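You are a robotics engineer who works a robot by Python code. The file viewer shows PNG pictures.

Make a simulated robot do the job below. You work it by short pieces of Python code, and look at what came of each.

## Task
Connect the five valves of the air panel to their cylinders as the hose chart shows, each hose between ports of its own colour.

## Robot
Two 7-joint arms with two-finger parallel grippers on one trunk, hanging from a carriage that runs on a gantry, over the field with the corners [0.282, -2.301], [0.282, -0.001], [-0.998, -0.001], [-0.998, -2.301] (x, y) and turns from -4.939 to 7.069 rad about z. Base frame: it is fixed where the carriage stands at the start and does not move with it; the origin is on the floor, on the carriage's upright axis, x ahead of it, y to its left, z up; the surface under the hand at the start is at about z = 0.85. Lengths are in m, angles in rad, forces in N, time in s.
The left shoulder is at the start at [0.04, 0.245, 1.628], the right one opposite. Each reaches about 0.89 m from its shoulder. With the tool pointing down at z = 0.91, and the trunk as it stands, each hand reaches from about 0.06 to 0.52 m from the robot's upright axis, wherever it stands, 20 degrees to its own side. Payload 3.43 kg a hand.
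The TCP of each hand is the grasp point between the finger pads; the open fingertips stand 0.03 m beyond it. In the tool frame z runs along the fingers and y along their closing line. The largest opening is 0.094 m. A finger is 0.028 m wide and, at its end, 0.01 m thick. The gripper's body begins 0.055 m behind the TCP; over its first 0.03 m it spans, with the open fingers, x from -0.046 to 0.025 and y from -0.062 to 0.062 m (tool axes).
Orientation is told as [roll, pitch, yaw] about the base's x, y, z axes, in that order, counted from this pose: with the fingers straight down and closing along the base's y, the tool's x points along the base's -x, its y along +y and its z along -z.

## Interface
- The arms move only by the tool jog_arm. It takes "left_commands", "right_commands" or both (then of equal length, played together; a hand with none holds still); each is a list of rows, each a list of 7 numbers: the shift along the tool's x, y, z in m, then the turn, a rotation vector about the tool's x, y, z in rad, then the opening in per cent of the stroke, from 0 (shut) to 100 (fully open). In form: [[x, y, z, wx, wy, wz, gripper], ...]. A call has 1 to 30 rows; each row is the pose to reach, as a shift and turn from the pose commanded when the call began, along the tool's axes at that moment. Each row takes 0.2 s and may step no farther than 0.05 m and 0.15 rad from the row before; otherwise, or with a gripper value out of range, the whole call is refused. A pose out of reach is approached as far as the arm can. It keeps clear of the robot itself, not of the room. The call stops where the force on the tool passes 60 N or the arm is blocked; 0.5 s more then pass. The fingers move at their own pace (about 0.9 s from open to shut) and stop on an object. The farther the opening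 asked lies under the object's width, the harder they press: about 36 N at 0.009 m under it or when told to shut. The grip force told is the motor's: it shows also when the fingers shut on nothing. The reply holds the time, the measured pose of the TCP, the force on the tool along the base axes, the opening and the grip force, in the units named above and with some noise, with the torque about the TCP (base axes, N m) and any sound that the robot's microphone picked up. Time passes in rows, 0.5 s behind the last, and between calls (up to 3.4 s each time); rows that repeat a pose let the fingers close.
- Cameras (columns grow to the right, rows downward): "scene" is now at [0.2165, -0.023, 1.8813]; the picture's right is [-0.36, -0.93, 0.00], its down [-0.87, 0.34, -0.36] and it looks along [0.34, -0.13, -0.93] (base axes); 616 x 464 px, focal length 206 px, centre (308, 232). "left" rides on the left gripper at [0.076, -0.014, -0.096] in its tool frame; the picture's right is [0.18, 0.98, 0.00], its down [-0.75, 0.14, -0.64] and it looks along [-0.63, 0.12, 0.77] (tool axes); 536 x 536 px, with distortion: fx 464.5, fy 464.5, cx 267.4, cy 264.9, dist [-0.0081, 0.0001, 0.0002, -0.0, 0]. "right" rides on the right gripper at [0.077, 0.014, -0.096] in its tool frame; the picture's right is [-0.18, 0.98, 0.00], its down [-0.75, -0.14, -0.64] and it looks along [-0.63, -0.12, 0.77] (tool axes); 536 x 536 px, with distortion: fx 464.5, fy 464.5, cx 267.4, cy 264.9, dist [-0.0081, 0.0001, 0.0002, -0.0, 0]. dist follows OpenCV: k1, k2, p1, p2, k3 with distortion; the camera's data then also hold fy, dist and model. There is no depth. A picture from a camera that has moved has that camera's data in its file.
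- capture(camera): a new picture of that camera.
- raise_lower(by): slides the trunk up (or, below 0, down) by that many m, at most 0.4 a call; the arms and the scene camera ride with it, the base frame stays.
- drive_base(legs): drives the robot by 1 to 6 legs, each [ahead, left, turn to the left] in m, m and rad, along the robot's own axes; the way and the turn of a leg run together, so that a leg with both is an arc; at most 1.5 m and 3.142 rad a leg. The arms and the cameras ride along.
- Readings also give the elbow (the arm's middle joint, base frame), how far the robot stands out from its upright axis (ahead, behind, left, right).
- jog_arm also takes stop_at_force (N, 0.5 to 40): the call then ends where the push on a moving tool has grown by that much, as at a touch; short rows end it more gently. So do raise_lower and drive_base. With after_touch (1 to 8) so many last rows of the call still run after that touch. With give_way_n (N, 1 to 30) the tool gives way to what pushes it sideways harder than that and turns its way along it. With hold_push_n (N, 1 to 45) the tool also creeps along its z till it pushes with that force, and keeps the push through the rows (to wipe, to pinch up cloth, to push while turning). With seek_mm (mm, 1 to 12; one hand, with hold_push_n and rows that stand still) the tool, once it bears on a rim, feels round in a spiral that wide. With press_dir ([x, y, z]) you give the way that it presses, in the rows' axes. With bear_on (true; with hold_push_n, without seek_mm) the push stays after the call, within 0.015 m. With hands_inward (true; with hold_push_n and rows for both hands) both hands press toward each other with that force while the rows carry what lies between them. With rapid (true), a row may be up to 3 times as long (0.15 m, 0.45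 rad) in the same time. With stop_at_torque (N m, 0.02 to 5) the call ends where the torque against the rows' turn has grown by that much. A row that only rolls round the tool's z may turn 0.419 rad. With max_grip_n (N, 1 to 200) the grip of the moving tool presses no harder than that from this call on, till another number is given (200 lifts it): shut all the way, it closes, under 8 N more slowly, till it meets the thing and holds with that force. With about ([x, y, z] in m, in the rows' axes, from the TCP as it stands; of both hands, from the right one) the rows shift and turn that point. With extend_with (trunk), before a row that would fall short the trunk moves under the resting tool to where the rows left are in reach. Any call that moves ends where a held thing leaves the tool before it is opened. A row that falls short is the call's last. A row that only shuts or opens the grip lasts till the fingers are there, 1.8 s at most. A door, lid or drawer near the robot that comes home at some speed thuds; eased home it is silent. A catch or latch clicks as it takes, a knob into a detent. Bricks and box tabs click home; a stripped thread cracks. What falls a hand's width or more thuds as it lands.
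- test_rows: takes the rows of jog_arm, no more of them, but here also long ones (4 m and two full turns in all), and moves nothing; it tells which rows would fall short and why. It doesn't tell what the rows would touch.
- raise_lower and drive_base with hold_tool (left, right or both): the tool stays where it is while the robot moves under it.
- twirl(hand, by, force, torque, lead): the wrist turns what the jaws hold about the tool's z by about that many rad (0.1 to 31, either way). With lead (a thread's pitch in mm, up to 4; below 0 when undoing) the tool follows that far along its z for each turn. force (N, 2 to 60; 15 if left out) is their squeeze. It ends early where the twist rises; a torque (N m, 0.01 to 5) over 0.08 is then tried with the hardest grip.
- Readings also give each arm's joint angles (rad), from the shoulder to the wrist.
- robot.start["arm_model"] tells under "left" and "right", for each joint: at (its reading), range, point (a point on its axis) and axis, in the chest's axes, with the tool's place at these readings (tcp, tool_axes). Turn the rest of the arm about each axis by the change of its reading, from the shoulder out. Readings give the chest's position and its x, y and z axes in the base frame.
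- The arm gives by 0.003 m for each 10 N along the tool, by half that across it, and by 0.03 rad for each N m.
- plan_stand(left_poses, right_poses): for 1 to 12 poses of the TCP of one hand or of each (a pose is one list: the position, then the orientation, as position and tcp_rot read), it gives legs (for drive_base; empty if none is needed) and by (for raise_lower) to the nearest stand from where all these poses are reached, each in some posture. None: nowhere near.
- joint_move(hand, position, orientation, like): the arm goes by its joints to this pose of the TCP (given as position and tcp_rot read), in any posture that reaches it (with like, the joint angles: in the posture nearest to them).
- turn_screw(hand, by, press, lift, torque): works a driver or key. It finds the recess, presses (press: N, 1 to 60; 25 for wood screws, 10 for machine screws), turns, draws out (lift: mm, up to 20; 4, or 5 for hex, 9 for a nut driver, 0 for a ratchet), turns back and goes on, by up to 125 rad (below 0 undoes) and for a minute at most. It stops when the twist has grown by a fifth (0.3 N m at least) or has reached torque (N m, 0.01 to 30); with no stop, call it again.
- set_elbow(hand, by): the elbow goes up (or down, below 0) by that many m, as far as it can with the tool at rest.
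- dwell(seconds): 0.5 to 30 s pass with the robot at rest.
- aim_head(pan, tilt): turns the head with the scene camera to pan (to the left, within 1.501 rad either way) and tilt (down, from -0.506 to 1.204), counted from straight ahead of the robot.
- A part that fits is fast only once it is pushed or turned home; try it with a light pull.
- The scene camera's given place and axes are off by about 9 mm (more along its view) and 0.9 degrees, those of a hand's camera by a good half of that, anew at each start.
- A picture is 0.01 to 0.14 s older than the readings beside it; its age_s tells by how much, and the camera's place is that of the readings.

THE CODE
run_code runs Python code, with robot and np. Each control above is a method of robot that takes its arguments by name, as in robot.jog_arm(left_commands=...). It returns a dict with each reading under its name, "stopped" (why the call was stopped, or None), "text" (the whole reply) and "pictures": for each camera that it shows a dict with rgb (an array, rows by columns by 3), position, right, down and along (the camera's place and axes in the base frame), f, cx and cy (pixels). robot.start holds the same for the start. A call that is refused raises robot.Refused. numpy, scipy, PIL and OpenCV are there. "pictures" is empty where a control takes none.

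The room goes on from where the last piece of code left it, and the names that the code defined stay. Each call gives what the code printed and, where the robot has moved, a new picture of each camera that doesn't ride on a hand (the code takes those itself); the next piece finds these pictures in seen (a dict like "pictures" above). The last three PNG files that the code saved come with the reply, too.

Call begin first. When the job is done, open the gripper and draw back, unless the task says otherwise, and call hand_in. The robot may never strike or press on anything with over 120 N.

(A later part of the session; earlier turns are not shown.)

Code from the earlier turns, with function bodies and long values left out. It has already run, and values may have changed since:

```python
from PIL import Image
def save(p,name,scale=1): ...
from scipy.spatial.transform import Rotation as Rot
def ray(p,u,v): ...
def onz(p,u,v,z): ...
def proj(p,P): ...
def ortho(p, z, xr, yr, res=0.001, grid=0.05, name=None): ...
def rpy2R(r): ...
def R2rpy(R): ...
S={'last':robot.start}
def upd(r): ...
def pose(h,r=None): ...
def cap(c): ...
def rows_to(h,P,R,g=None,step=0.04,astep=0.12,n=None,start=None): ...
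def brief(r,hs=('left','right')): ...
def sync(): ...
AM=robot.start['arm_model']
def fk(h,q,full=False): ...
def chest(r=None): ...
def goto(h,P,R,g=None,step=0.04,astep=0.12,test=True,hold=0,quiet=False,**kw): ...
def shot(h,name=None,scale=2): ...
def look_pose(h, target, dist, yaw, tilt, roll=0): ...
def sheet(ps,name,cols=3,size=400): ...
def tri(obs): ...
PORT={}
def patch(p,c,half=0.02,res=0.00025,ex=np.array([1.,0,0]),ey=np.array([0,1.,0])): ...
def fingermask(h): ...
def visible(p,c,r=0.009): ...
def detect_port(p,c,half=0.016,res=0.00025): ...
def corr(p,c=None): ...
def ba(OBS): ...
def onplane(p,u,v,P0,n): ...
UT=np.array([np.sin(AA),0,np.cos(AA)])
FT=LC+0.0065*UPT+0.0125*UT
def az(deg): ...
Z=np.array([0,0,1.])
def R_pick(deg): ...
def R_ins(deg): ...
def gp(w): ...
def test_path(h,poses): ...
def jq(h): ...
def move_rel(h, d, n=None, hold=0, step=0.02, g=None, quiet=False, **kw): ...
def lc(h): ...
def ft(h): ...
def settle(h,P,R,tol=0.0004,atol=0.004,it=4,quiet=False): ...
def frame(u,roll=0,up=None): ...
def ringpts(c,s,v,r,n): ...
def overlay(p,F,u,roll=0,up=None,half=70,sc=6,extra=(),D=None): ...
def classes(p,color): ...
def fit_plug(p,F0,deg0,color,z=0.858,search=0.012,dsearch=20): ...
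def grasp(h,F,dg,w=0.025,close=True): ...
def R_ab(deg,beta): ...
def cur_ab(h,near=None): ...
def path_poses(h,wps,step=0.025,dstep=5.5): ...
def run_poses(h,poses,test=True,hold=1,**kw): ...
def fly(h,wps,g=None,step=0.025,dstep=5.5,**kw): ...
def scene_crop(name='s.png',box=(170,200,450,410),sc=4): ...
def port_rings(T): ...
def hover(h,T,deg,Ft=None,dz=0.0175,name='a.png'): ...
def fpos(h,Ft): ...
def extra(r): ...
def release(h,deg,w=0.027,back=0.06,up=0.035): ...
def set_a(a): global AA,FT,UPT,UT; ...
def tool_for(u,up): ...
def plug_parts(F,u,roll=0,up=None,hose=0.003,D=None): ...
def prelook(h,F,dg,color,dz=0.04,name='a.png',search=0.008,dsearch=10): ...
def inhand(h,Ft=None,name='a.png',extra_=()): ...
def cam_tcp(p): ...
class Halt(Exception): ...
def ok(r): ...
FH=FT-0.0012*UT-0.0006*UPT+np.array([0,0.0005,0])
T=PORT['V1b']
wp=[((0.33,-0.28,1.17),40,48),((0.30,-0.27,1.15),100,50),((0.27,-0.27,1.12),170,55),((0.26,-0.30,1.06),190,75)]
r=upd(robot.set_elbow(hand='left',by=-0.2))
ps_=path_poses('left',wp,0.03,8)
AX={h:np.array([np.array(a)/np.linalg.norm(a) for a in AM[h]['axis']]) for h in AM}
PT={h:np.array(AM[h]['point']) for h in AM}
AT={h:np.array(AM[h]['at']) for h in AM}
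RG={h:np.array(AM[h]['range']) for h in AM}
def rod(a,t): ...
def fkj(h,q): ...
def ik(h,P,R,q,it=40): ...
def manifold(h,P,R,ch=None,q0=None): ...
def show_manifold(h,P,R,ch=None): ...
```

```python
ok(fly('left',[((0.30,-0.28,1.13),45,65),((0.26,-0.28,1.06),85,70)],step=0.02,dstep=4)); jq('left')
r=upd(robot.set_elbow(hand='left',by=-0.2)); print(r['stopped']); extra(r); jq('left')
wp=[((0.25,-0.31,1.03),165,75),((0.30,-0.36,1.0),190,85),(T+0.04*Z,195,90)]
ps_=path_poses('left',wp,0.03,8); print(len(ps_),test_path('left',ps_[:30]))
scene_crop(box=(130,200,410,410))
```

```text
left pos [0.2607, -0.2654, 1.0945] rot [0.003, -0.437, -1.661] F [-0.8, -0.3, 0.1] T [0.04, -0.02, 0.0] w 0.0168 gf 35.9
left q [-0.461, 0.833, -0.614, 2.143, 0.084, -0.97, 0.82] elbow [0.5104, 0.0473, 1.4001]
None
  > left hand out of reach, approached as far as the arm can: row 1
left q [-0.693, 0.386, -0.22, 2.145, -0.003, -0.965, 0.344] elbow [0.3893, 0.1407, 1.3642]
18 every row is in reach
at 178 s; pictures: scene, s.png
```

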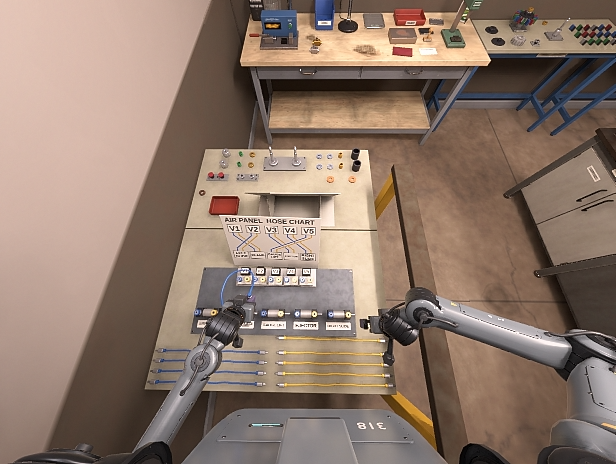

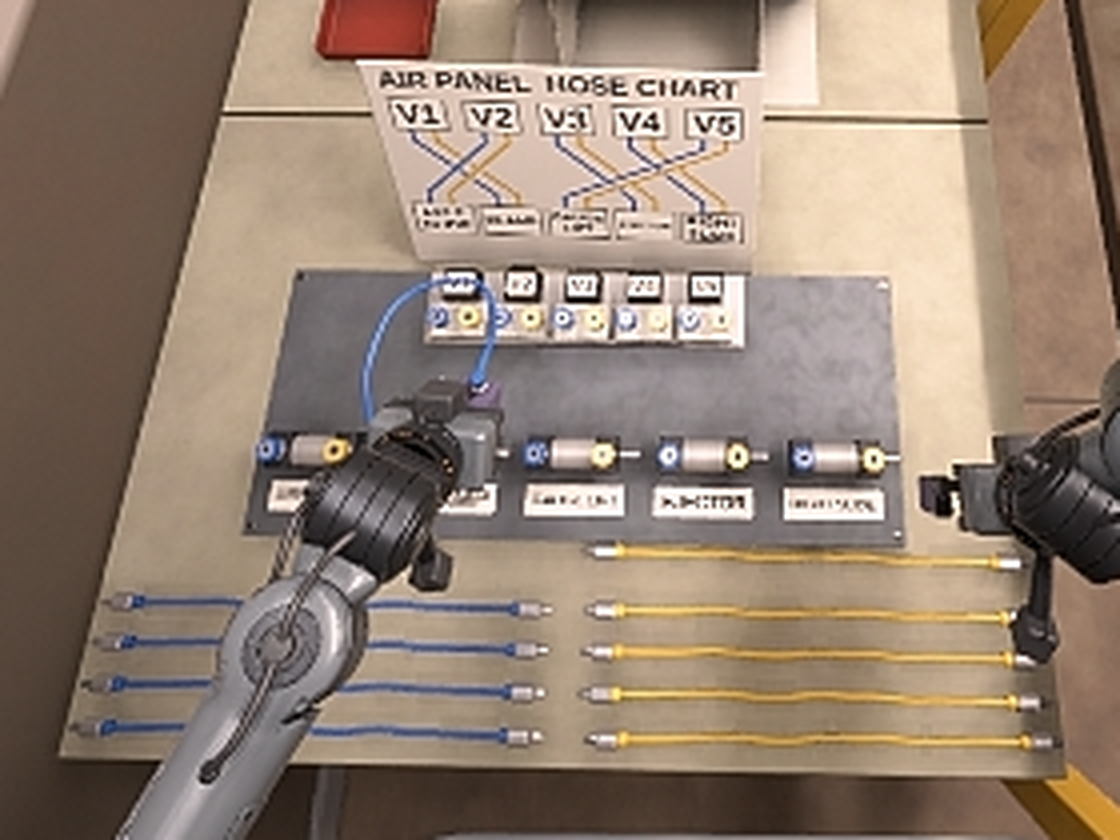

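```python
ok(fly('left',wp,step=0.015,dstep=4)); jq('left')
scene_crop(box=(130,200,410,410))
def hover(h,T,deg,Ft,dz=0.019,name='a.png'):
    R=R_ins(deg); P=T+dz*Z-R@Ft
    ok(goto(h,P,R,step=0.008,hold=2,quiet=True)); settle(h,P,R,tol=0.001,atol=0.01,it=2)
    return inhand(h,Ft,name,port_rings(T))
p=hover('left',T,195,FH); jq('left')
```

```text
left pos [0.3348, -0.3777, 0.99] rot [0.001, -0.78, 0.261] F [0.7, -0.3, 0.6] T [-0.01, -0.02, 0.01] w 0.0168 gf 36.6
left q [0.3, 0.309, -0.998, 1.052, 0.536, -1.702, 2.072] elbow [0.353, -0.1506, 1.3166]
settle 0 [-0.2  0.2  0.8] [-0.002  0.005  0.   ]
left q [0.302, 0.255, -0.967, 0.937, 0.518, -1.621, 2.08] elbow [0.3362, -0.1559, 1.3145]
at 189 s; pictures: scene, s.png, a.png
```

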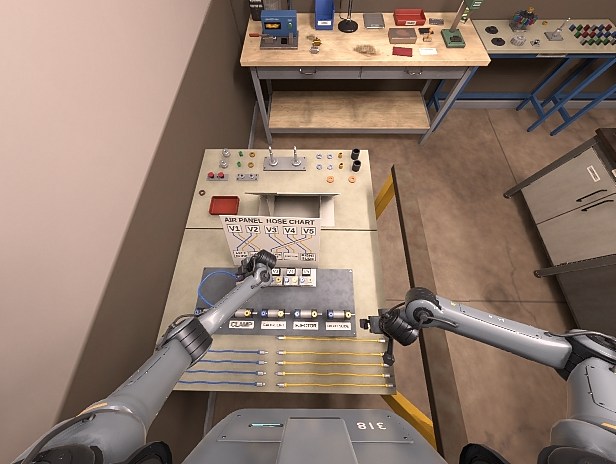

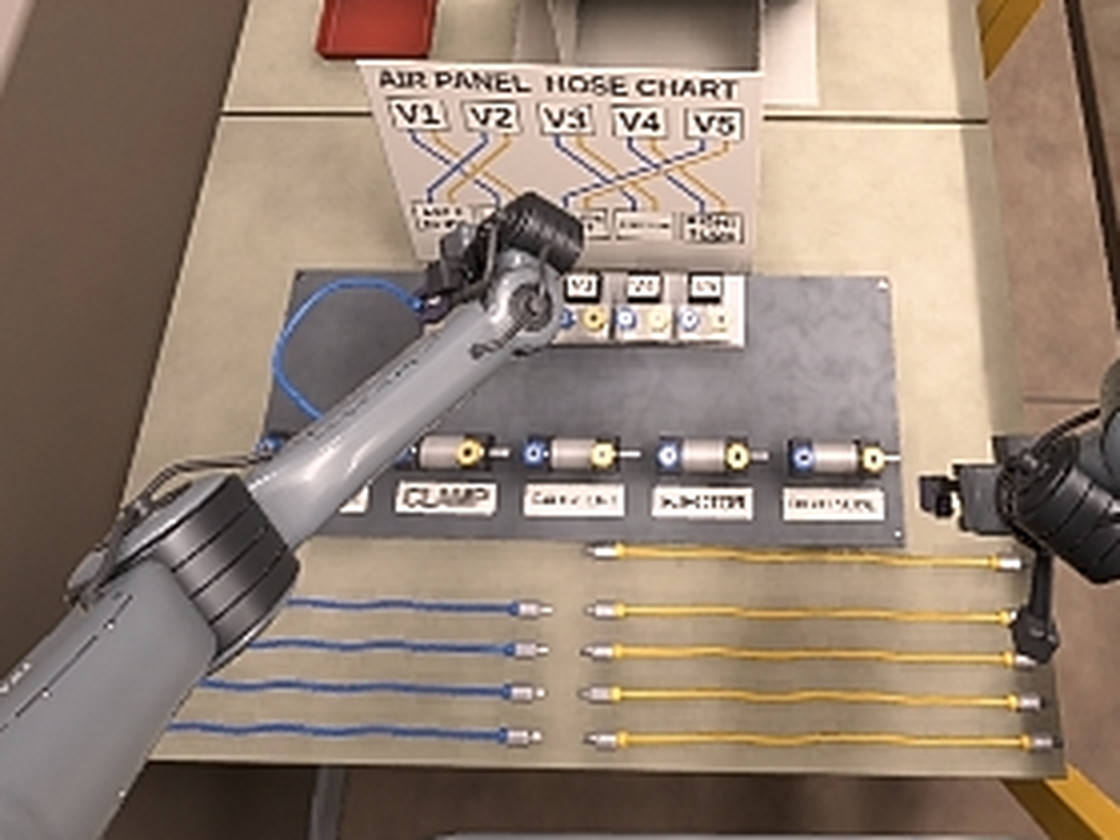

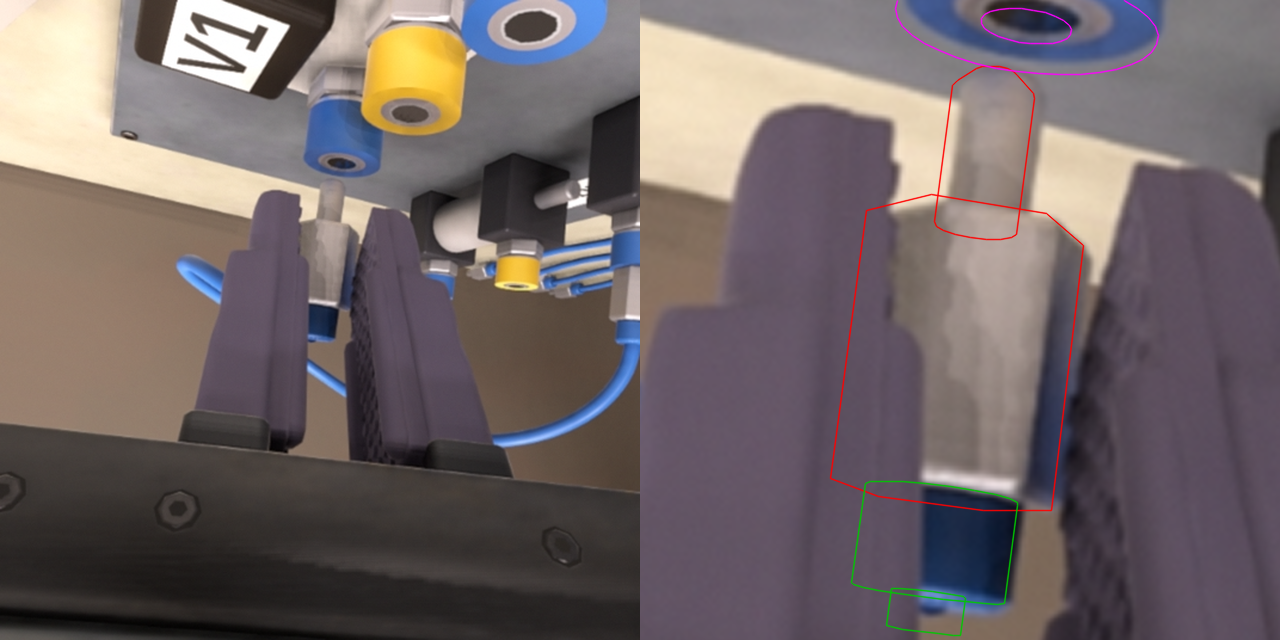

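```python
def lateral_err(h,p,T,Ft):
    uv,s=detect_port(p,T,half=0.02); P,R=cam_tcp(p)
    d=ray(p,*uv); u=R@UT; n=np.cross(d,u); n/=np.linalg.norm(n)
    e=(p['position']-(P+R@Ft))@n      # ray minus plug axis
    if n@R[:,1]<0: n,e=-n,-e
    return e,n,s,uv
def align(h,T,Ft,p=None,name='a.png'):
    for i in range(3):
        if p is None: p=corr(shot(h))
        e,n,s,uv=lateral_err(h,p,T,Ft); P,R=cam_tcp(p); a=T-(P+R@Ft); b=T-fpos(h,Ft)
        m=np.cross(Z,n); m/=np.linalg.norm(m); dep=0.5*(a+b)@m
        print('lat vis %.1f (score %.0f, px off %s) pic %.1f tcp %.1f | depth pic %.1f tcp %.1f | z %.1f'%(e*1e3,s,(uv-proj(p,T)).round(1),a@n*1e3,b@n*1e3,a@m*1e3,b@m*1e3,-b[2]*1e3))
        if s<15 or abs(e-0.5*(a+b)@n)>0.003: e=0.5*(a+b)@n
        if abs(e)<0.0006 and abs(dep)<0.001: break
        if i==2: break
        d=n*e+m*dep*0.7; d[2]=0
        ok(move_rel(h,d,hold=2,quiet=True)); p=None
    return p
def push_in(h,T,Ft):
    heard=False
    r=move_rel(h,[0,0,-0.026],step=0.001,stop_at_force=8,quiet=True); extra(r); heard|='snap' in r['text']
    d=(fpos(h,Ft)-T)*1000; print('first stop',d.round(1),r[h+'_contact_force'])
    if d[2]>10: print('ON RIM?'); return False
    for i in range(14):
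        r=move_rel(h,[0,0,-0.0014],hold=2,quiet=True); extra(r); heard|='snap' in r['text']
        d=(fpos(h,Ft)-T)*1000; f=r[h+'_contact_force']; print('  ',d.round(1),f,r[h+'_torque'])
        if r['stopped'] or f[2]>(16 if heard else 24): break
    return heard
def pull_test(h,T,Ft):
    f=S['last'][h+'_contact_force'][2]
    if f>4: r=move_rel(h,[0,0,(f-2)*0.0003],hold=2,quiet=True); f=r[h+'_contact_force'][2]
    for i in range(6):
        if f<-4.5: break
        r=move_rel(h,[0,0,0.0011],hold=2,quiet=True); extra(r); f=r[h+'_contact_force'][2]
    print('pull',f,((fpos(h,Ft)-T)*1000).round(1))
    held=f<-4.5
    if held: r=move_rel(h,[0,0,f*0.00025],hold=1,quiet=True); print('eased',r[h+'_contact_force'])
    return held
p=align('left',T,FH,p)
sn=push_in('left',T,FH); print('snap',sn)
if sn: print('held',pull_test('left',T,FH))
p=inhand('left',FH,'a.png',port_rings(T))
```

```text
lat vis 2.4 (score 57, px off [ 1.4 -2.7]) pic 2.0 tcp -0.3 | depth pic -1.6 tcp -0.2 | z 19.7
lat vis -0.1 (score 61, px off [2.8 4.2]) pic -1.1 tcp -2.1 | depth pic 0.4 tcp 1.1 | z 18.9
first stop [0.3 1.6 7. ] [-0.2, -1.4, -1.1]
   [0.2 1.6 6.9] [-0.5, -0.5, 7.1] [0.02, -0.14, -0.03]
   [0.2 1.6 6.5] [-1.9, 1.0, 9.8] [0.06, -0.19, 0.05]
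   [-0.4  1.2  5.4] [-1.1, 1.0, 9.5] [0.11, -0.17, 0.05]
   [-0.3  1.2  5.2] [-2.3, 1.1, 13.8] [0.16, -0.26, 0.02]
   [0.5 2.3 2.8] [-2.2, 0.7, 11.8] [0.17, -0.23, 0.05]
  > heard: snap
   [0.7 1.3 1.2] [-2.5, 1.6, 12.1] [0.13, -0.19, 0.02]
   [0.9 1.3 0.6] [-2.1, 1.3, 14.6] [0.17, -0.28, 0.08]
   [0.9 1.3 0.4] [-2.0, 3.1, 20.4] [0.24, -0.43, 0.09]
snap True
pull -5.0 [1.  1.4 0.5]
eased [-1.5, -3.6, -0.6]
held True
at 201 s; pictures: scene, a.png
```

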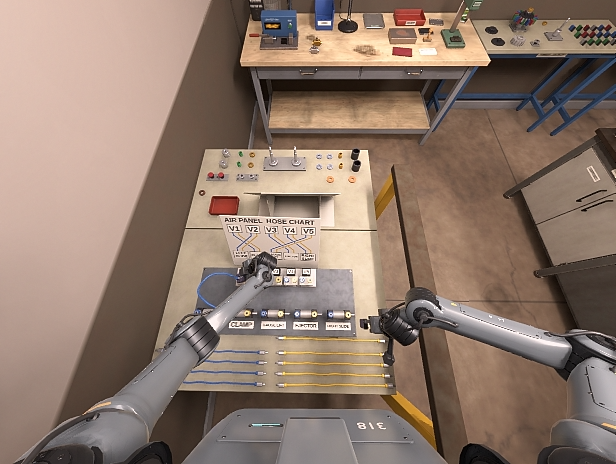

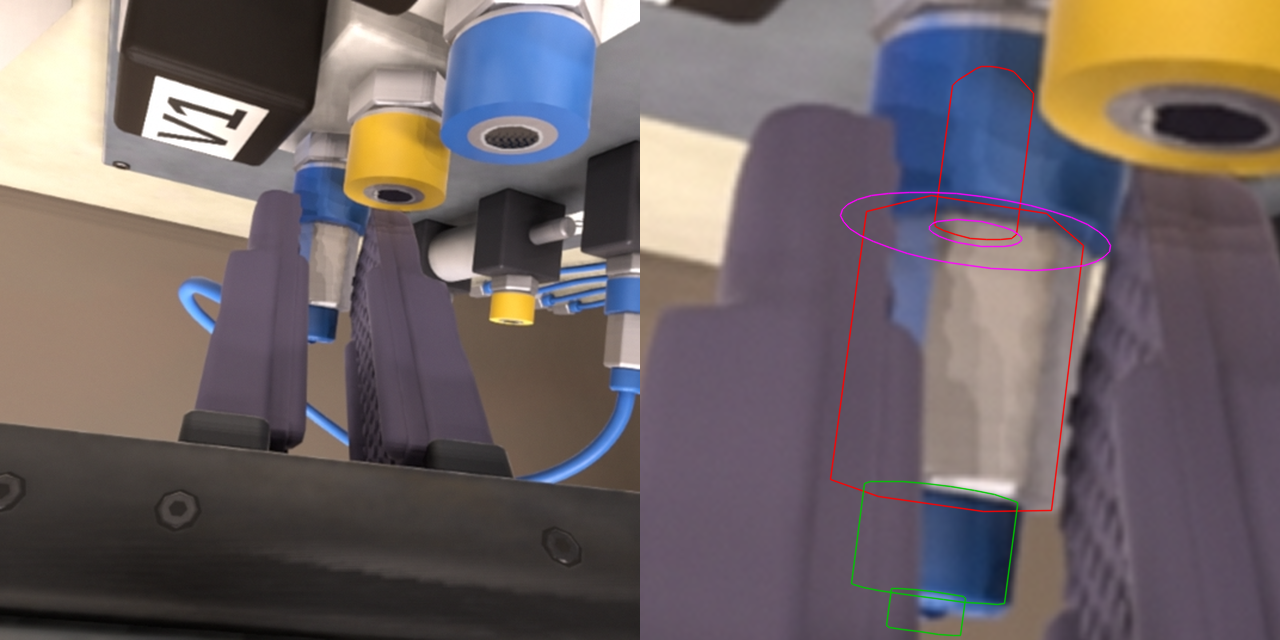

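```python
ok(release('left',195,back=0.04,up=0.055))
p=shot('left','a.png',1.5)
ok(fly('left',[((0.27,-0.33,1.04),170,70),((0.24,-0.2,1.04),100,55)],g=65)); jq('left')
scene_crop(box=(130,200,410,410))
```

```text
left pos [0.2975, -0.3862, 1.0059] rot [-0.001, -0.784, 0.266] F [-0.2, 0.1, -0.5] T [0.0, -0.02, 0.02] w 0.027 gf 0.0
left pos [0.2409, -0.1943, 1.0783] rot [0.001, -0.173, -1.402] F [-0.2, 0.5, 0.4] T [0.03, -0.04, -0.01] w 0.0608 gf 0.0
left q [-0.585, 0.642, -0.487, 2.161, -0.133, -1.23, 1.059] elbow [0.4622, 0.0946, 1.3823]
at 209 s; pictures: scene, a.png, s.png
```

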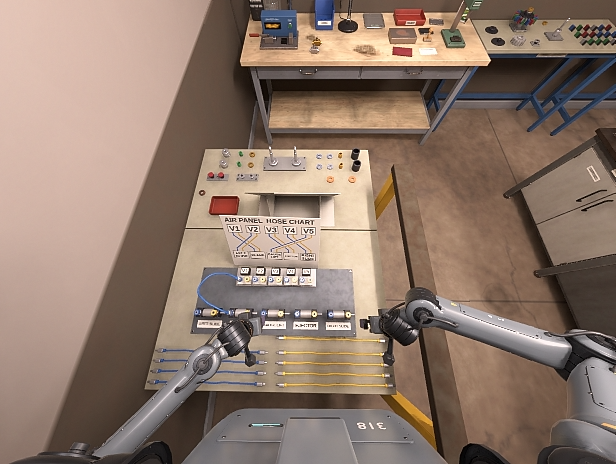

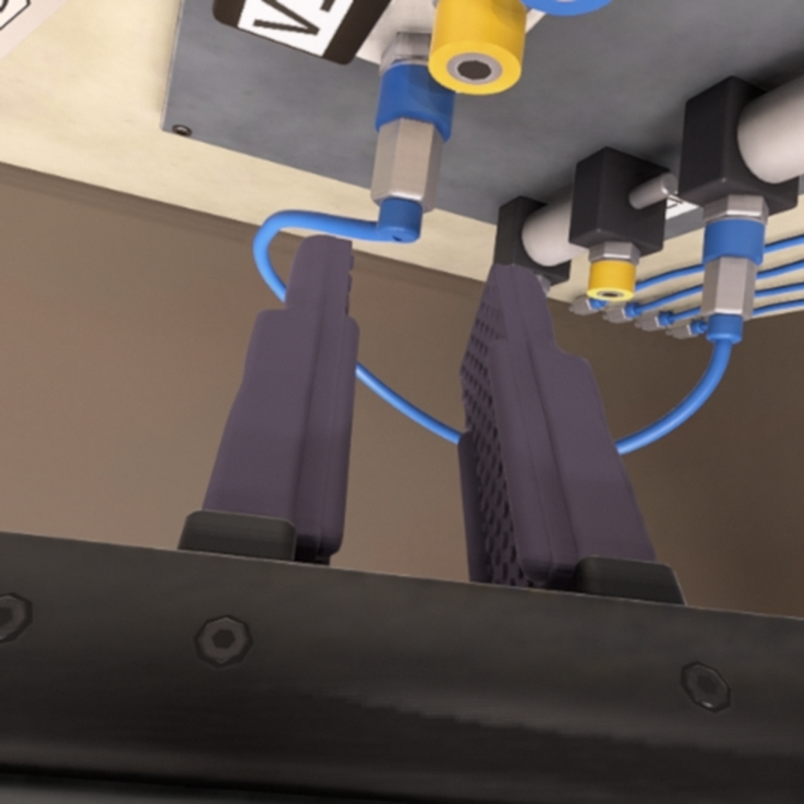

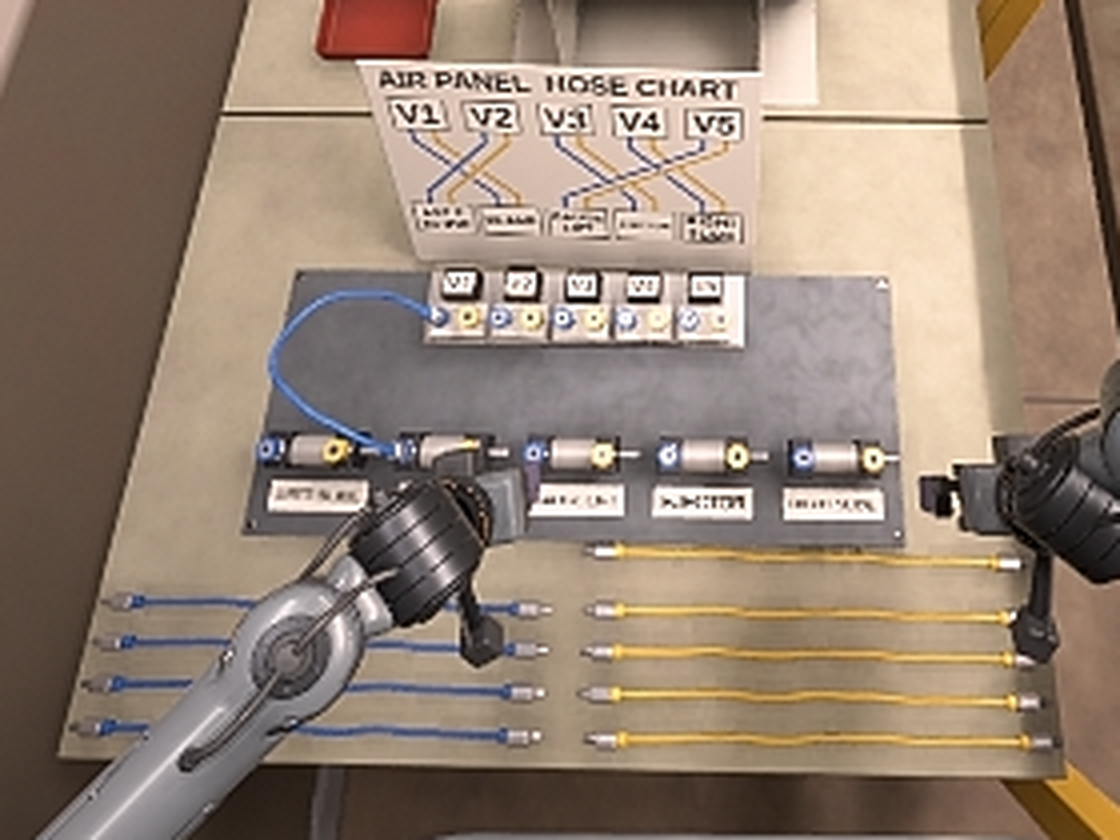

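```python
def q2pose(h,q):
    c,Rc=chest(); P,R,J,pts=fkj(h,q); return c+Rc@P,Rc@R,pts@Rc.T+c
qp=[-0.8,0.25,0,2.25,0,-0.1,0]
P,R,pts=q2pose('right',qp); print(P,R2rpy(R),pts.round(2))
r=upd(robot.joint_move(hand='right',position=list(P),orientation=list(R2rpy(R)),like=qp)); brief(r); jq('right'); print(r['stands out'])
```

```text
[-0.22351162 -0.36488354  1.25510605] [-0.64140959 -1.27832507 -0.75464057] [[-0.15 -0.04  1.63]
 [-0.22 -0.05  1.63]
 [-0.25  0.03  1.56]
 [-0.31  0.17  1.38]
 [-0.27 -0.11  1.31]
 [-0.25 -0.18  1.3 ]
 [-0.24 -0.24  1.29]]
left pos [0.2411, -0.1944, 1.0781] rot [0.001, -0.173, -1.4] F [0.2, 1.3, 0.5] T [0.04, 0.01, 0.03] w 0.0608 gf 0.1
right pos [-0.2226, -0.365, 1.2556] rot [-0.64, -1.275, -0.757] F [0.5, -0.5, 0.4] T [-0.01, 0.0, 0.02] w 0.0941 gf 0.0
right q [-0.806, 0.26, -0.007, 2.257, 0.016, -0.105, 0.002] elbow [-0.3082, 0.1667, 1.3805]
[0.4, 0.248, 0.517, 0.397]
at 213 s; pictures: scene
```

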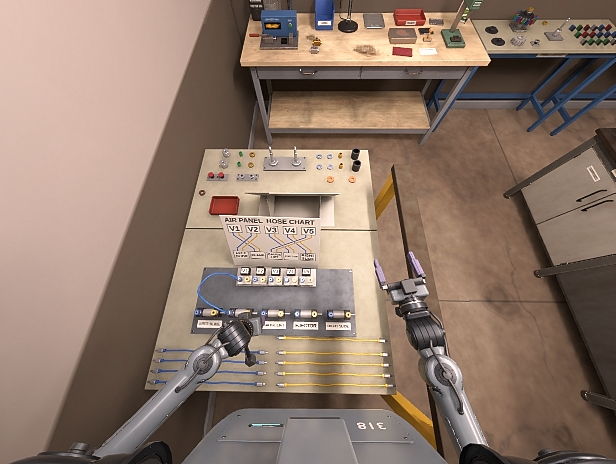

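```python
def base_to(x,y=None,hold=None):
    bx,by,hd=S['last']['robot x, y, heading']; y=by if y is None else y
    d=np.array([x-bx,y-by]); a=d@[np.cos(hd),np.sin(hd)]; l=d@[-np.sin(hd),np.cos(hd)]
    kw={'hold_tool':hold} if hold else {}
    r=upd(robot.drive_base(legs=[[float(a),float(l),0]],**kw)); print('base',r['robot x, y, heading'],r['stopped']); return ok(r)
base_to(-0.22,-0.005)
ok(goto('left',[0.03,-0.03,1.08],rpy2R([0,0.3,-np.pi/2]),g=100,hold=2)); jq('left')
pa=corr(shot('left'))
ok(goto('left',[-0.16,-0.03,1.08],rpy2R([0,0.3,-np.pi/2]),hold=2)); jq('left')
pb=corr(shot('left'))
a=ortho(pa,0.855,(-0.33,0.22),(-0.17,0.1),0.0005,0.02); b=ortho(pb,0.855,(-0.33,0.22),(-0.17,0.1),0.0005,0.02)
Image.fromarray(np.vstack([a,b])).save('a.png')
ortho(S['scene'],0.855,(0.18,0.73),(-0.17,0.1),0.0005,0.02,'b.png')
```

```text
base [-0.2185, -0.0063, -1.562] None
left pos [0.0299, -0.0287, 1.0822] rot [-0.002, 0.297, -1.568] F [0.4, 0.0, -0.1] T [0.02, 0.01, -0.01] w 0.0942 gf 0.1
left q [-0.962, -0.117, 0.258, 2.189, -0.897, -1.485, 0.613] elbow [-0.0084, 0.2189, 1.4111]
left pos [-0.1606, -0.0313, 1.078] rot [0.004, 0.305, -1.567] F [-0.7, 0.4, -0.4] T [0.0, -0.03, 0.0] w 0.0942 gf 0.0
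left q [-0.663, 0.215, -0.6, 2.026, -0.717, -1.632, 1.34] elbow [0.0781, 0.1433, 1.3479]
at 219 s; pictures: scene, a.png, b.png
```

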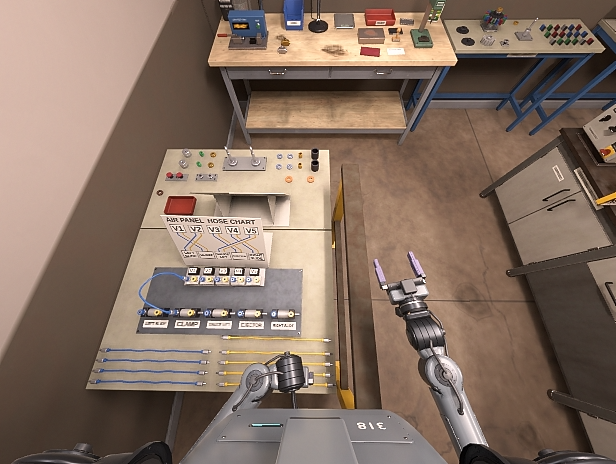

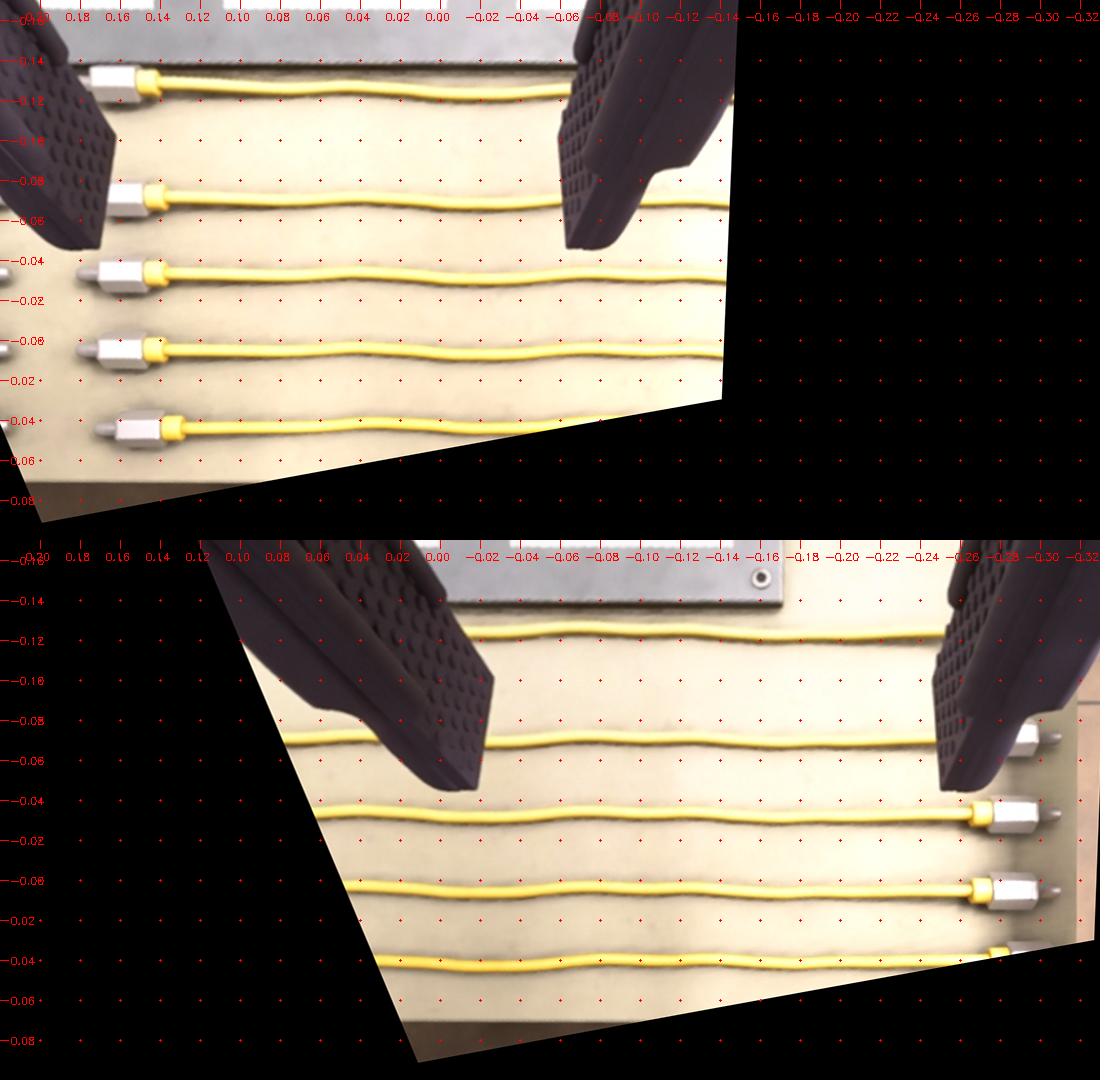

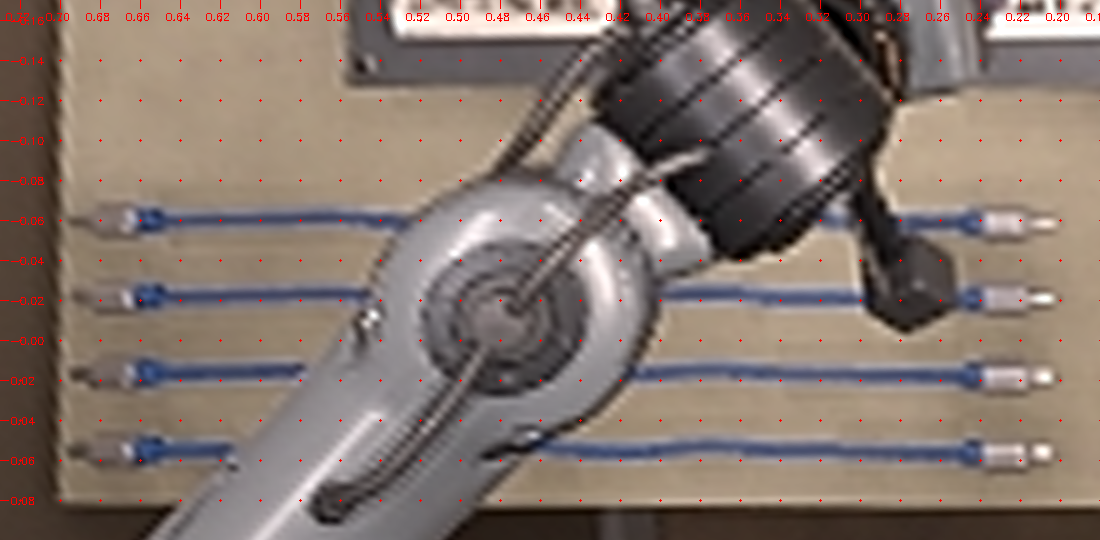

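```python
set_a(35); print(FT)
ok(goto('left',[0.02,-0.06,1.02],rpy2R([0,0,-np.pi/2]),quiet=True))
ok(fly('left',[((0.10,-0.07,0.96),40,25)],g=65))
F,dg=prelook('left',(0.167,-0.071),0,'y')
```

```text
[-0.00145343  0.          0.03606292]
left pos [0.087, -0.0811, 0.9924] rot [-0.003, 0.525, -2.447] F [-0.3, -0.1, -0.3] T [-0.03, -0.01, -0.02] w 0.061 gf 0.1
left pos [0.138, -0.0689, 0.9215] rot [0.007, 0.963, -3.134] F [0.4, -0.5, -0.3] T [-0.03, -0.01, 0.02] w 0.061 gf 0.0
fit [ 0.1682 -0.0717  0.858 ] 0.4 -7.3
left q [0.403, 0.171, -2.239, 0.899, -1.45, -0.904, 1.639] elbow [0.0603, -0.1586, 1.3079]
at 226 s; pictures: scene, a.png
```

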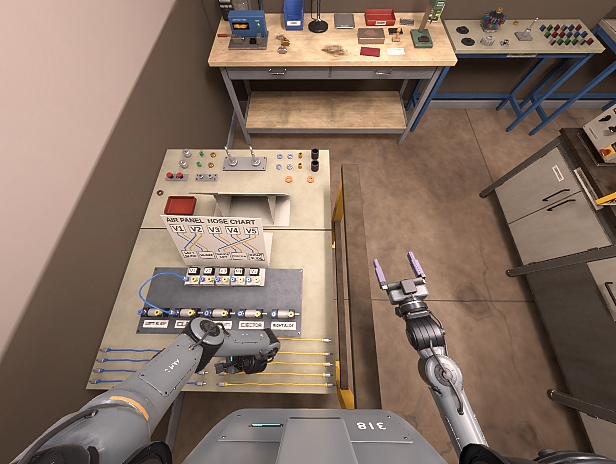

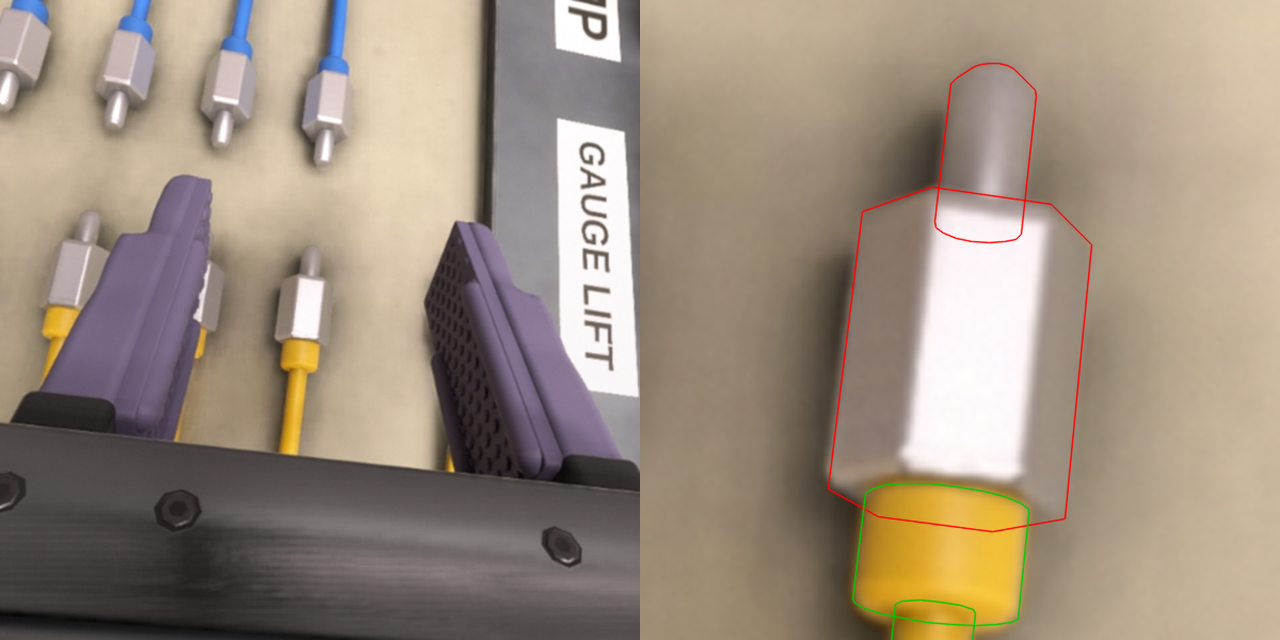

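```python
R=R_pick(0); show_manifold('left',F-R@FT+0.04*Z,R); print()
show_manifold('left',F-R@FT,R); print()
for d in (90,60): R=R_ins(d); show_manifold('left',PORT['C2y']-R@FT,R); print()
```

```text
[ 0.48  0.06 -2.55  0.94 -1.38 -0.62  1.77] 0.01 [ 0.03 -0.18  1.32]
    [ 0.38  0.2  -2.15  0.9  -1.45 -0.98  1.59] 0.01 [ 0.07 -0.15  1.31]
    [ 0.25  0.32 -1.75  0.91 -1.43 -1.32  1.36] 0.03 [ 0.11 -0.12  1.31]
    [ 0.13  0.42 -1.47  1.02 -1.22 -1.56  1.02] 0.25 [ 0.14 -0.08  1.31]
    [ 0.06  0.51 -1.42  1.16 -0.82 -1.63  0.63] 0.38 [ 0.17 -0.06  1.32]
    [ 0.04  0.57 -1.47  1.25 -0.38 -1.64  0.25] 0.36 [ 0.18 -0.05  1.33]
    [ 0.03  0.58 -1.59  1.26  0.2  -1.65 -0.22] 0.36 [ 0.19 -0.05  1.33]
    [ 0.02  0.54 -1.66  1.2   0.65 -1.64 -0.59] 0.37 [ 0.17 -0.04  1.32]
    [-0.02  0.46 -1.66  1.08  1.08 -1.6  -0.99] 0.39 [ 0.15 -0.03  1.31]
    [-0.12  0.35 -1.48  0.94  1.38 -1.44 -1.37] 0.09 [ 0.11 -0.    1.3 ]
    [-0.25  0.24 -1.1   0.89  1.46 -1.12 -1.63] 0.01 [0.08 0.03 1.3 ]
    [-0.36  0.1  -0.7   0.92  1.42 -0.76 -1.82] 0.05 [0.04 0.06 1.3 ]
    [-0.43 -0.07 -0.31  0.98  1.31 -0.41 -2.  ] 0.16 [-0.01  0.07  1.31]
    [-0.45 -0.26  0.07  1.06  1.14 -0.09 -2.21] 0.15 [-0.06  0.07  1.32]

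    [ 0.35 -0.01 -2.54  0.6  -1.24 -0.6   1.54] 0.03 [ 0.01 -0.13  1.3 ]
    [ 0.31  0.12 -2.14  0.63 -1.21 -0.96  1.31] 0.26 [ 0.04 -0.13  1.3 ]
    [ 0.23  0.26 -1.8   0.74 -1.07 -1.27  1.03] 0.4 [ 0.09 -0.11  1.3 ]
    [ 0.14  0.38 -1.6   0.9  -0.76 -1.45  0.65] 0.56 [ 0.12 -0.09  1.3 ]
    [ 0.08  0.44 -1.54  1.   -0.35 -1.51  0.26] 0.49 [ 0.15 -0.06  1.31]
    [ 0.03  0.46 -1.55  1.02  0.1  -1.52 -0.14] 0.48 [ 0.15 -0.05  1.31]
    [-0.04  0.4  -1.53  0.94  0.64 -1.48 -0.64] 0.53 [ 0.13 -0.03  1.3 ]
    [-0.12  0.29 -1.39  0.79  0.99 -1.34 -1.03] 0.48 [ 0.1  -0.01  1.3 ]
    [-0.2   0.16 -1.08  0.66  1.18 -1.06 -1.34] 0.28 [0.05 0.01 1.29]
    [-0.25  0.02 -0.7   0.6   1.24 -0.71 -1.58] 0.22 [0.02 0.02 1.29]
    [-0.27 -0.1  -0.29  0.62  1.22 -0.35 -1.8 ] 0.25 [-0.02  0.02  1.3 ]
    [-0.28 -0.23  0.11  0.71  1.12 -0.02 -2.04] 0.17 [-0.05  0.02  1.3 ]
    [-0.26 -0.36  0.49  0.83  0.92  0.24 -2.31] 0.04 [-0.08  0.01  1.31]

    [ 0.74  0.3   2.53  1.22  0.87 -1.14  2.92] 0.04 [ 0.15 -0.24  1.38]
    [ 0.38  1.1  -2.13  1.25  0.74 -0.22  1.68] 0.44 [ 0.32 -0.09  1.46]
    [ 0.09  1.14 -1.66  1.27  0.61 -0.12  1.52] 0.86 [ 0.32 -0.05  1.46]
    [-0.21  1.12 -1.2   1.29  0.47 -0.05  1.35] 0.94 [ 0.32 -0.01  1.45]
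    [-0.47  1.03 -0.74  1.31  0.3   0.01  1.16] 0.68 [0.31 0.03 1.45]
    [-0.64  0.87 -0.32  1.32  0.06  0.05  0.9 ] 0.51 [0.28 0.07 1.43]
    [-0.68  0.65  0.05  1.32 -0.22  0.03  0.6 ] 0.47 [0.23 0.11 1.4 ]
    [-0.62  0.41  0.38  1.29 -0.5  -0.06  0.28] 0.53 [0.17 0.11 1.36]
    [-0.45  0.15  0.8   1.23 -0.79 -0.28 -0.1 ] 0.56 [0.1  0.08 1.32]
    [-0.25  0.01  1.16  1.19 -0.95 -0.52 -0.4 ] 0.41 [0.06 0.03 1.3 ]
    [-0.04 -0.08  1.54  1.17 -1.01 -0.78 -0.7 ] 0.33 [ 0.03 -0.03  1.29]
    [ 0.19 -0.1   1.88  1.19 -0.96 -1.04 -1.04] 0.3 [ 0.02 -0.1   1.29]
    [ 0.38 -0.09  2.13  1.25 -0.74 -1.22 -1.45] 0.32 [ 0.03 -0.15  1.31]
    [ 0.52 -0.05  2.25  1.3  -0.39 -1.3  -1.89] 0.31 [ 0.04 -0.19  1.32]
    [ 0.61 -0.    2.3   1.32  0.01 -1.33 -2.32] 0.27 [ 0.05 -0.22  1.34]
    [ 0.67  0.08  2.34  1.3   0.41 -1.3  -2.75] 0.22 [ 0.08 -0.23  1.35]
    [ 0.75  0.31  2.55  1.21  0.88 -1.13  2.88] 0.02 [ 0.15 -0.24  1.38]

    [ 0.58  0.43  2.37  0.81  1.2  -1.    2.46] 0.19 [ 0.19 -0.18  1.37]
    [ 0.49  1.01 -2.42  0.98  0.86  0.13  1.54] 0.15 [ 0.31 -0.11  1.44]
    [ 0.3   1.1  -1.97  1.04  0.66  0.27  1.32] 0.59 [ 0.32 -0.08  1.45]
    [ 0.05  1.13 -1.52  1.09  0.45  0.35  1.12] 1.02 [ 0.32 -0.05  1.46]
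    [-0.2   1.11 -1.07  1.11  0.22  0.4   0.91] 0.95 [ 0.32 -0.02  1.45]
    [-0.4   1.03 -0.65  1.12 -0.04  0.41  0.67] 0.75 [0.31 0.01 1.44]
    [-0.5   0.9  -0.26  1.1  -0.36  0.37  0.39] 0.65 [0.29 0.04 1.42]
    [-0.5   0.73  0.08  1.04 -0.68  0.26  0.08] 0.65 [0.25 0.05 1.39]
    [-0.42  0.56  0.41  0.95 -0.94  0.05 -0.22] 0.52 [0.22 0.05 1.36]
    [-0.28  0.39  0.85  0.84 -1.16 -0.33 -0.55] 0.31 [0.18 0.02 1.33]
    [-0.14  0.28  1.22  0.8  -1.23 -0.68 -0.8 ] 0.24 [ 0.15 -0.01  1.31]
    [ 0.01  0.19  1.58  0.82 -1.2  -1.03 -1.06] 0.27 [ 0.12 -0.04  1.3 ]
    [ 0.17  0.12  1.86  0.92 -1.01 -1.31 -1.41] 0.46 [ 0.1  -0.09  1.3 ]
    [ 0.3   0.07  1.97  1.04 -0.66 -1.45 -1.82] 0.47 [ 0.08 -0.13  1.3 ]
    [ 0.37  0.04  1.97  1.11 -0.23 -1.49 -2.22] 0.45 [ 0.07 -0.15  1.31]
    [ 0.42  0.06  1.94  1.11  0.21 -1.49 -2.62] 0.38 [ 0.08 -0.17  1.32]
    [ 0.49  0.21  2.01  0.96  0.92 -1.37  2.95] 0.05 [ 0.13 -0.18  1.33]
    [ 0.55  0.37  2.24  0.84  1.16 -1.13  2.58] 0.31 [ 0.17 -0.19  1.36]
at 226 s; pictures: none, as the robot has not moved
```

```python
def best_q(h,P,R,ch=None,qref=None):
    M=[m for m in manifold(h,P,R,ch) if m[1]>0.05]
    if not M: return None
    return min(M,key=lambda m: abs(m[0][2])*0.5+abs(m[0][4])*0.7+max(0,abs(m[0][5])-1.0)*1.5+max(0,0.35-m[1])*4)[0]
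def repose(h):
    P,R=pose(h); q=best_q(h,P,R); print('best q',q.round(2))
    r=upd(robot.joint_move(hand=h,position=list(P),orientation=list(R2rpy(R)),like=[float(v) for v in q])); ok(r); jq(h)
ok(move_rel('left',[0,0,0.08],quiet=True))
base_to(-0.42,-0.005,hold='left'); jq('left')
repose('left')
F,dg=prelook('left',F,dg,'y')
```

```text
base [-0.4269, -0.0066, -1.561] None
left q [0.267, 1.016, -1.74, 1.459, -0.66, -1.354, 0.595] elbow [0.095, -0.087, 1.4294]
best q [-0.65  0.21  0.01  1.4   0.99 -0.56 -2.1 ]
Traceback (most recent call last):
  File "code48", line 11, in <module>
    repose('left')
    ~~~~~~^^^^^^^^
  File "code48", line 8, in repose
    r=upd(robot.joint_move(hand=h,position=list(P),orientation=list(R2rpy(R)),like=[float(v) for v in q])); ok(r); jq(h)
                                                                                                            ~~^^^
  File "code34", line 4, in ok
    if r is None or r['stopped']: raise Halt(None if r is None else r['stopped'])
                                  ^^^^^^^^^^^^^^^^^^^^^^^^^^^^^^^^^^^^^^^^^^^^^^^
Halt: stopped (left hand): the force on the tool passed its limit at 68 N (the readings are from after the stop); the commanded pose is now the measured one
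at 237 s; hardest force stop 68 N; pictures: scene
```

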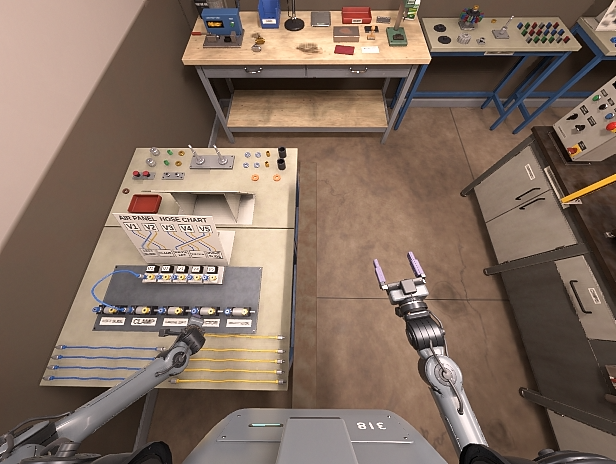

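```python
print(S['last']['text'])
p=shot('left','a.png',1.5); scene_crop(box=(30,200,330,410))
```

```text
time_s: 237.2
left_position: [0.0767, -0.1705, 0.9423]
left_tcp_rot: [0.048, 0.558, 2.829]
left_contact_force: [3.9, 27.1, 8.3]
left_torque: [0.11, -0.14, 0.51]
left_grip_width: 0.0573
left_grasp_force: 0.0
left_joint angles: [-0.361, 0.92, -0.827, 1.482, 0.291, -0.876, -1.012]
left_elbow: [0.0807, 0.0241, 1.4112]
right_position: [-0.6694, -0.3611, 1.2547]
right_tcp_rot: [-0.624, -1.274, -0.772]
right_contact_force: [0.5, 0.2, 0.6]
right_torque: [-0.01, 0.03, 0.04]
right_grip_width: 0.0941
right_grasp_force: 0.1
right_joint angles: [-0.806, 0.26, -0.007, 2.257, 0.014, -0.105, 0.003]
right_elbow: [-0.7591, 0.1656, 1.3803]
trunk travel left (down, up): [-0.78, 0.001]
robot x, y, heading: [-0.422, -0.0023, -1.556]
stands out: [0.396, 0.251, 0.582, 0.396]
chest position: [-0.4216, -0.0022, 1.6282]
chest axes: [[0.014, -0.9999, -0.0038], [0.9999, 0.014, 0.0011], [-0.001, -0.0038, 1.0]]
head pan, tilt: [0.0, 1.201]
stops so far: 3, the hardest at 68 N
stopped (left hand): the force on the tool passed its limit at 68 N (the readings are from after the stop); the commanded pose is now the measured one
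at 237 s; pictures: a.png, s.png
```

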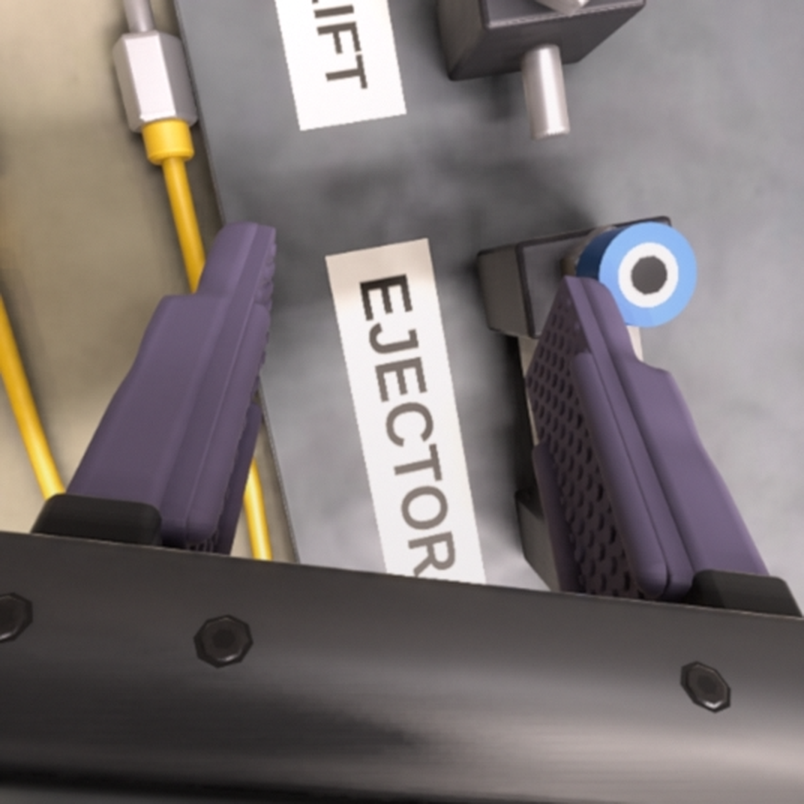

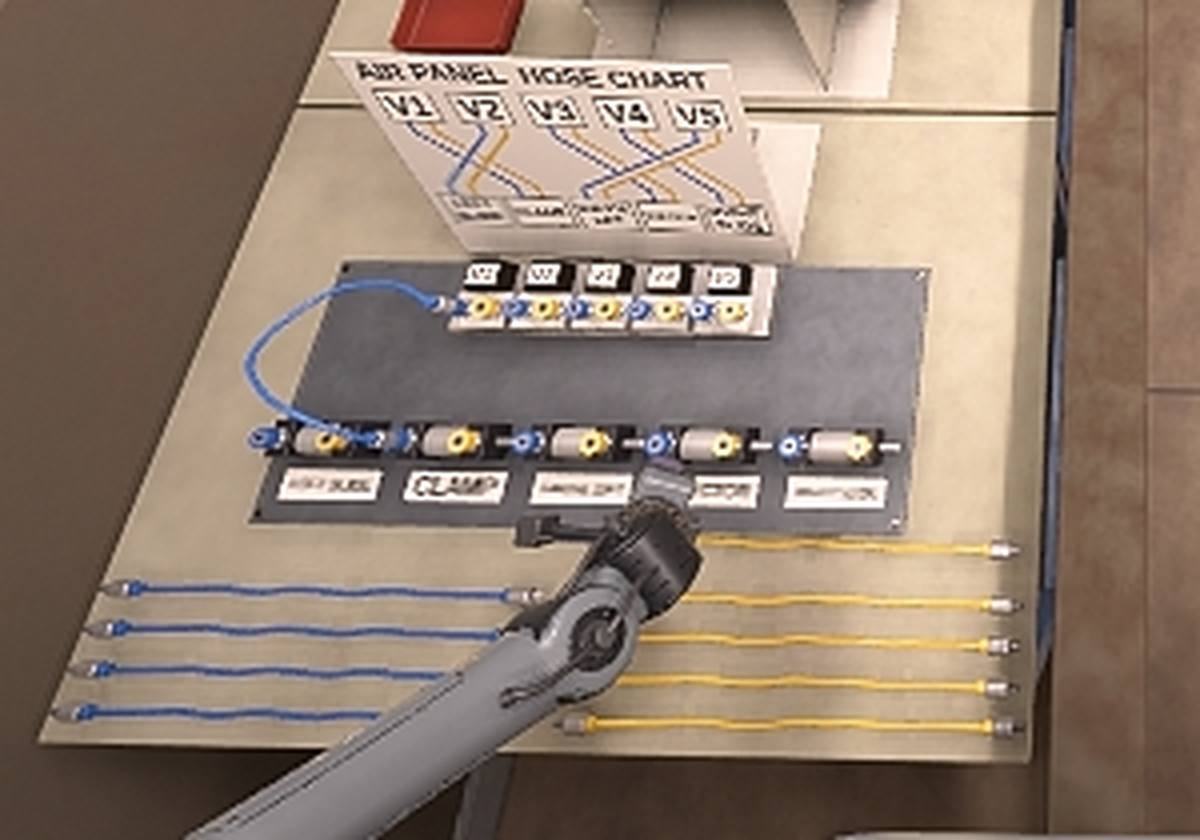

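```python
r=move_rel('left',[0,0.02,0.005],step=0.005,hold=1)
r=move_rel('left',[0,0.05,0.05],step=0.015,hold=1); jq('left')
p=corr(shot('left','a.png',1.5))
for k in ('C4b','C3y','C4y'):
    if visible(p,PORT[k]): print(k,detect_port(p,PORT[k]),proj(p,PORT[k]))
r=upd(robot.set_elbow(hand='left',by=-0.1)); print(r['stopped']); jq('left')
```

```text
left pos [0.0736, -0.1671, 0.9469] rot [0.093, 0.553, 2.836] F [-0.4, 0.7, 0.4] T [0.01, 0.02, 0.0] w 0.0612 gf 0.1
left pos [0.0731, -0.1173, 0.9961] rot [0.093, 0.551, 2.838] F [-0.3, 0.2, -0.4] T [0.03, -0.02, 0.02] w 0.0612 gf 0.1
left q [-0.541, 1.107, -0.89, 1.726, 0.504, -0.892, -0.991] elbow [0.1119, 0.0396, 1.4685]
C4b (array([474.34249048, 150.15955644]), np.float32(131.78796)) [475.46631163 148.85019062]
None
left q [-0.794, 0.01, 0.374, 1.744, 0.176, -0.604, -2.255] elbow [-0.1642, 0.1799, 1.3693]
at 243 s; pictures: scene, a.png
```

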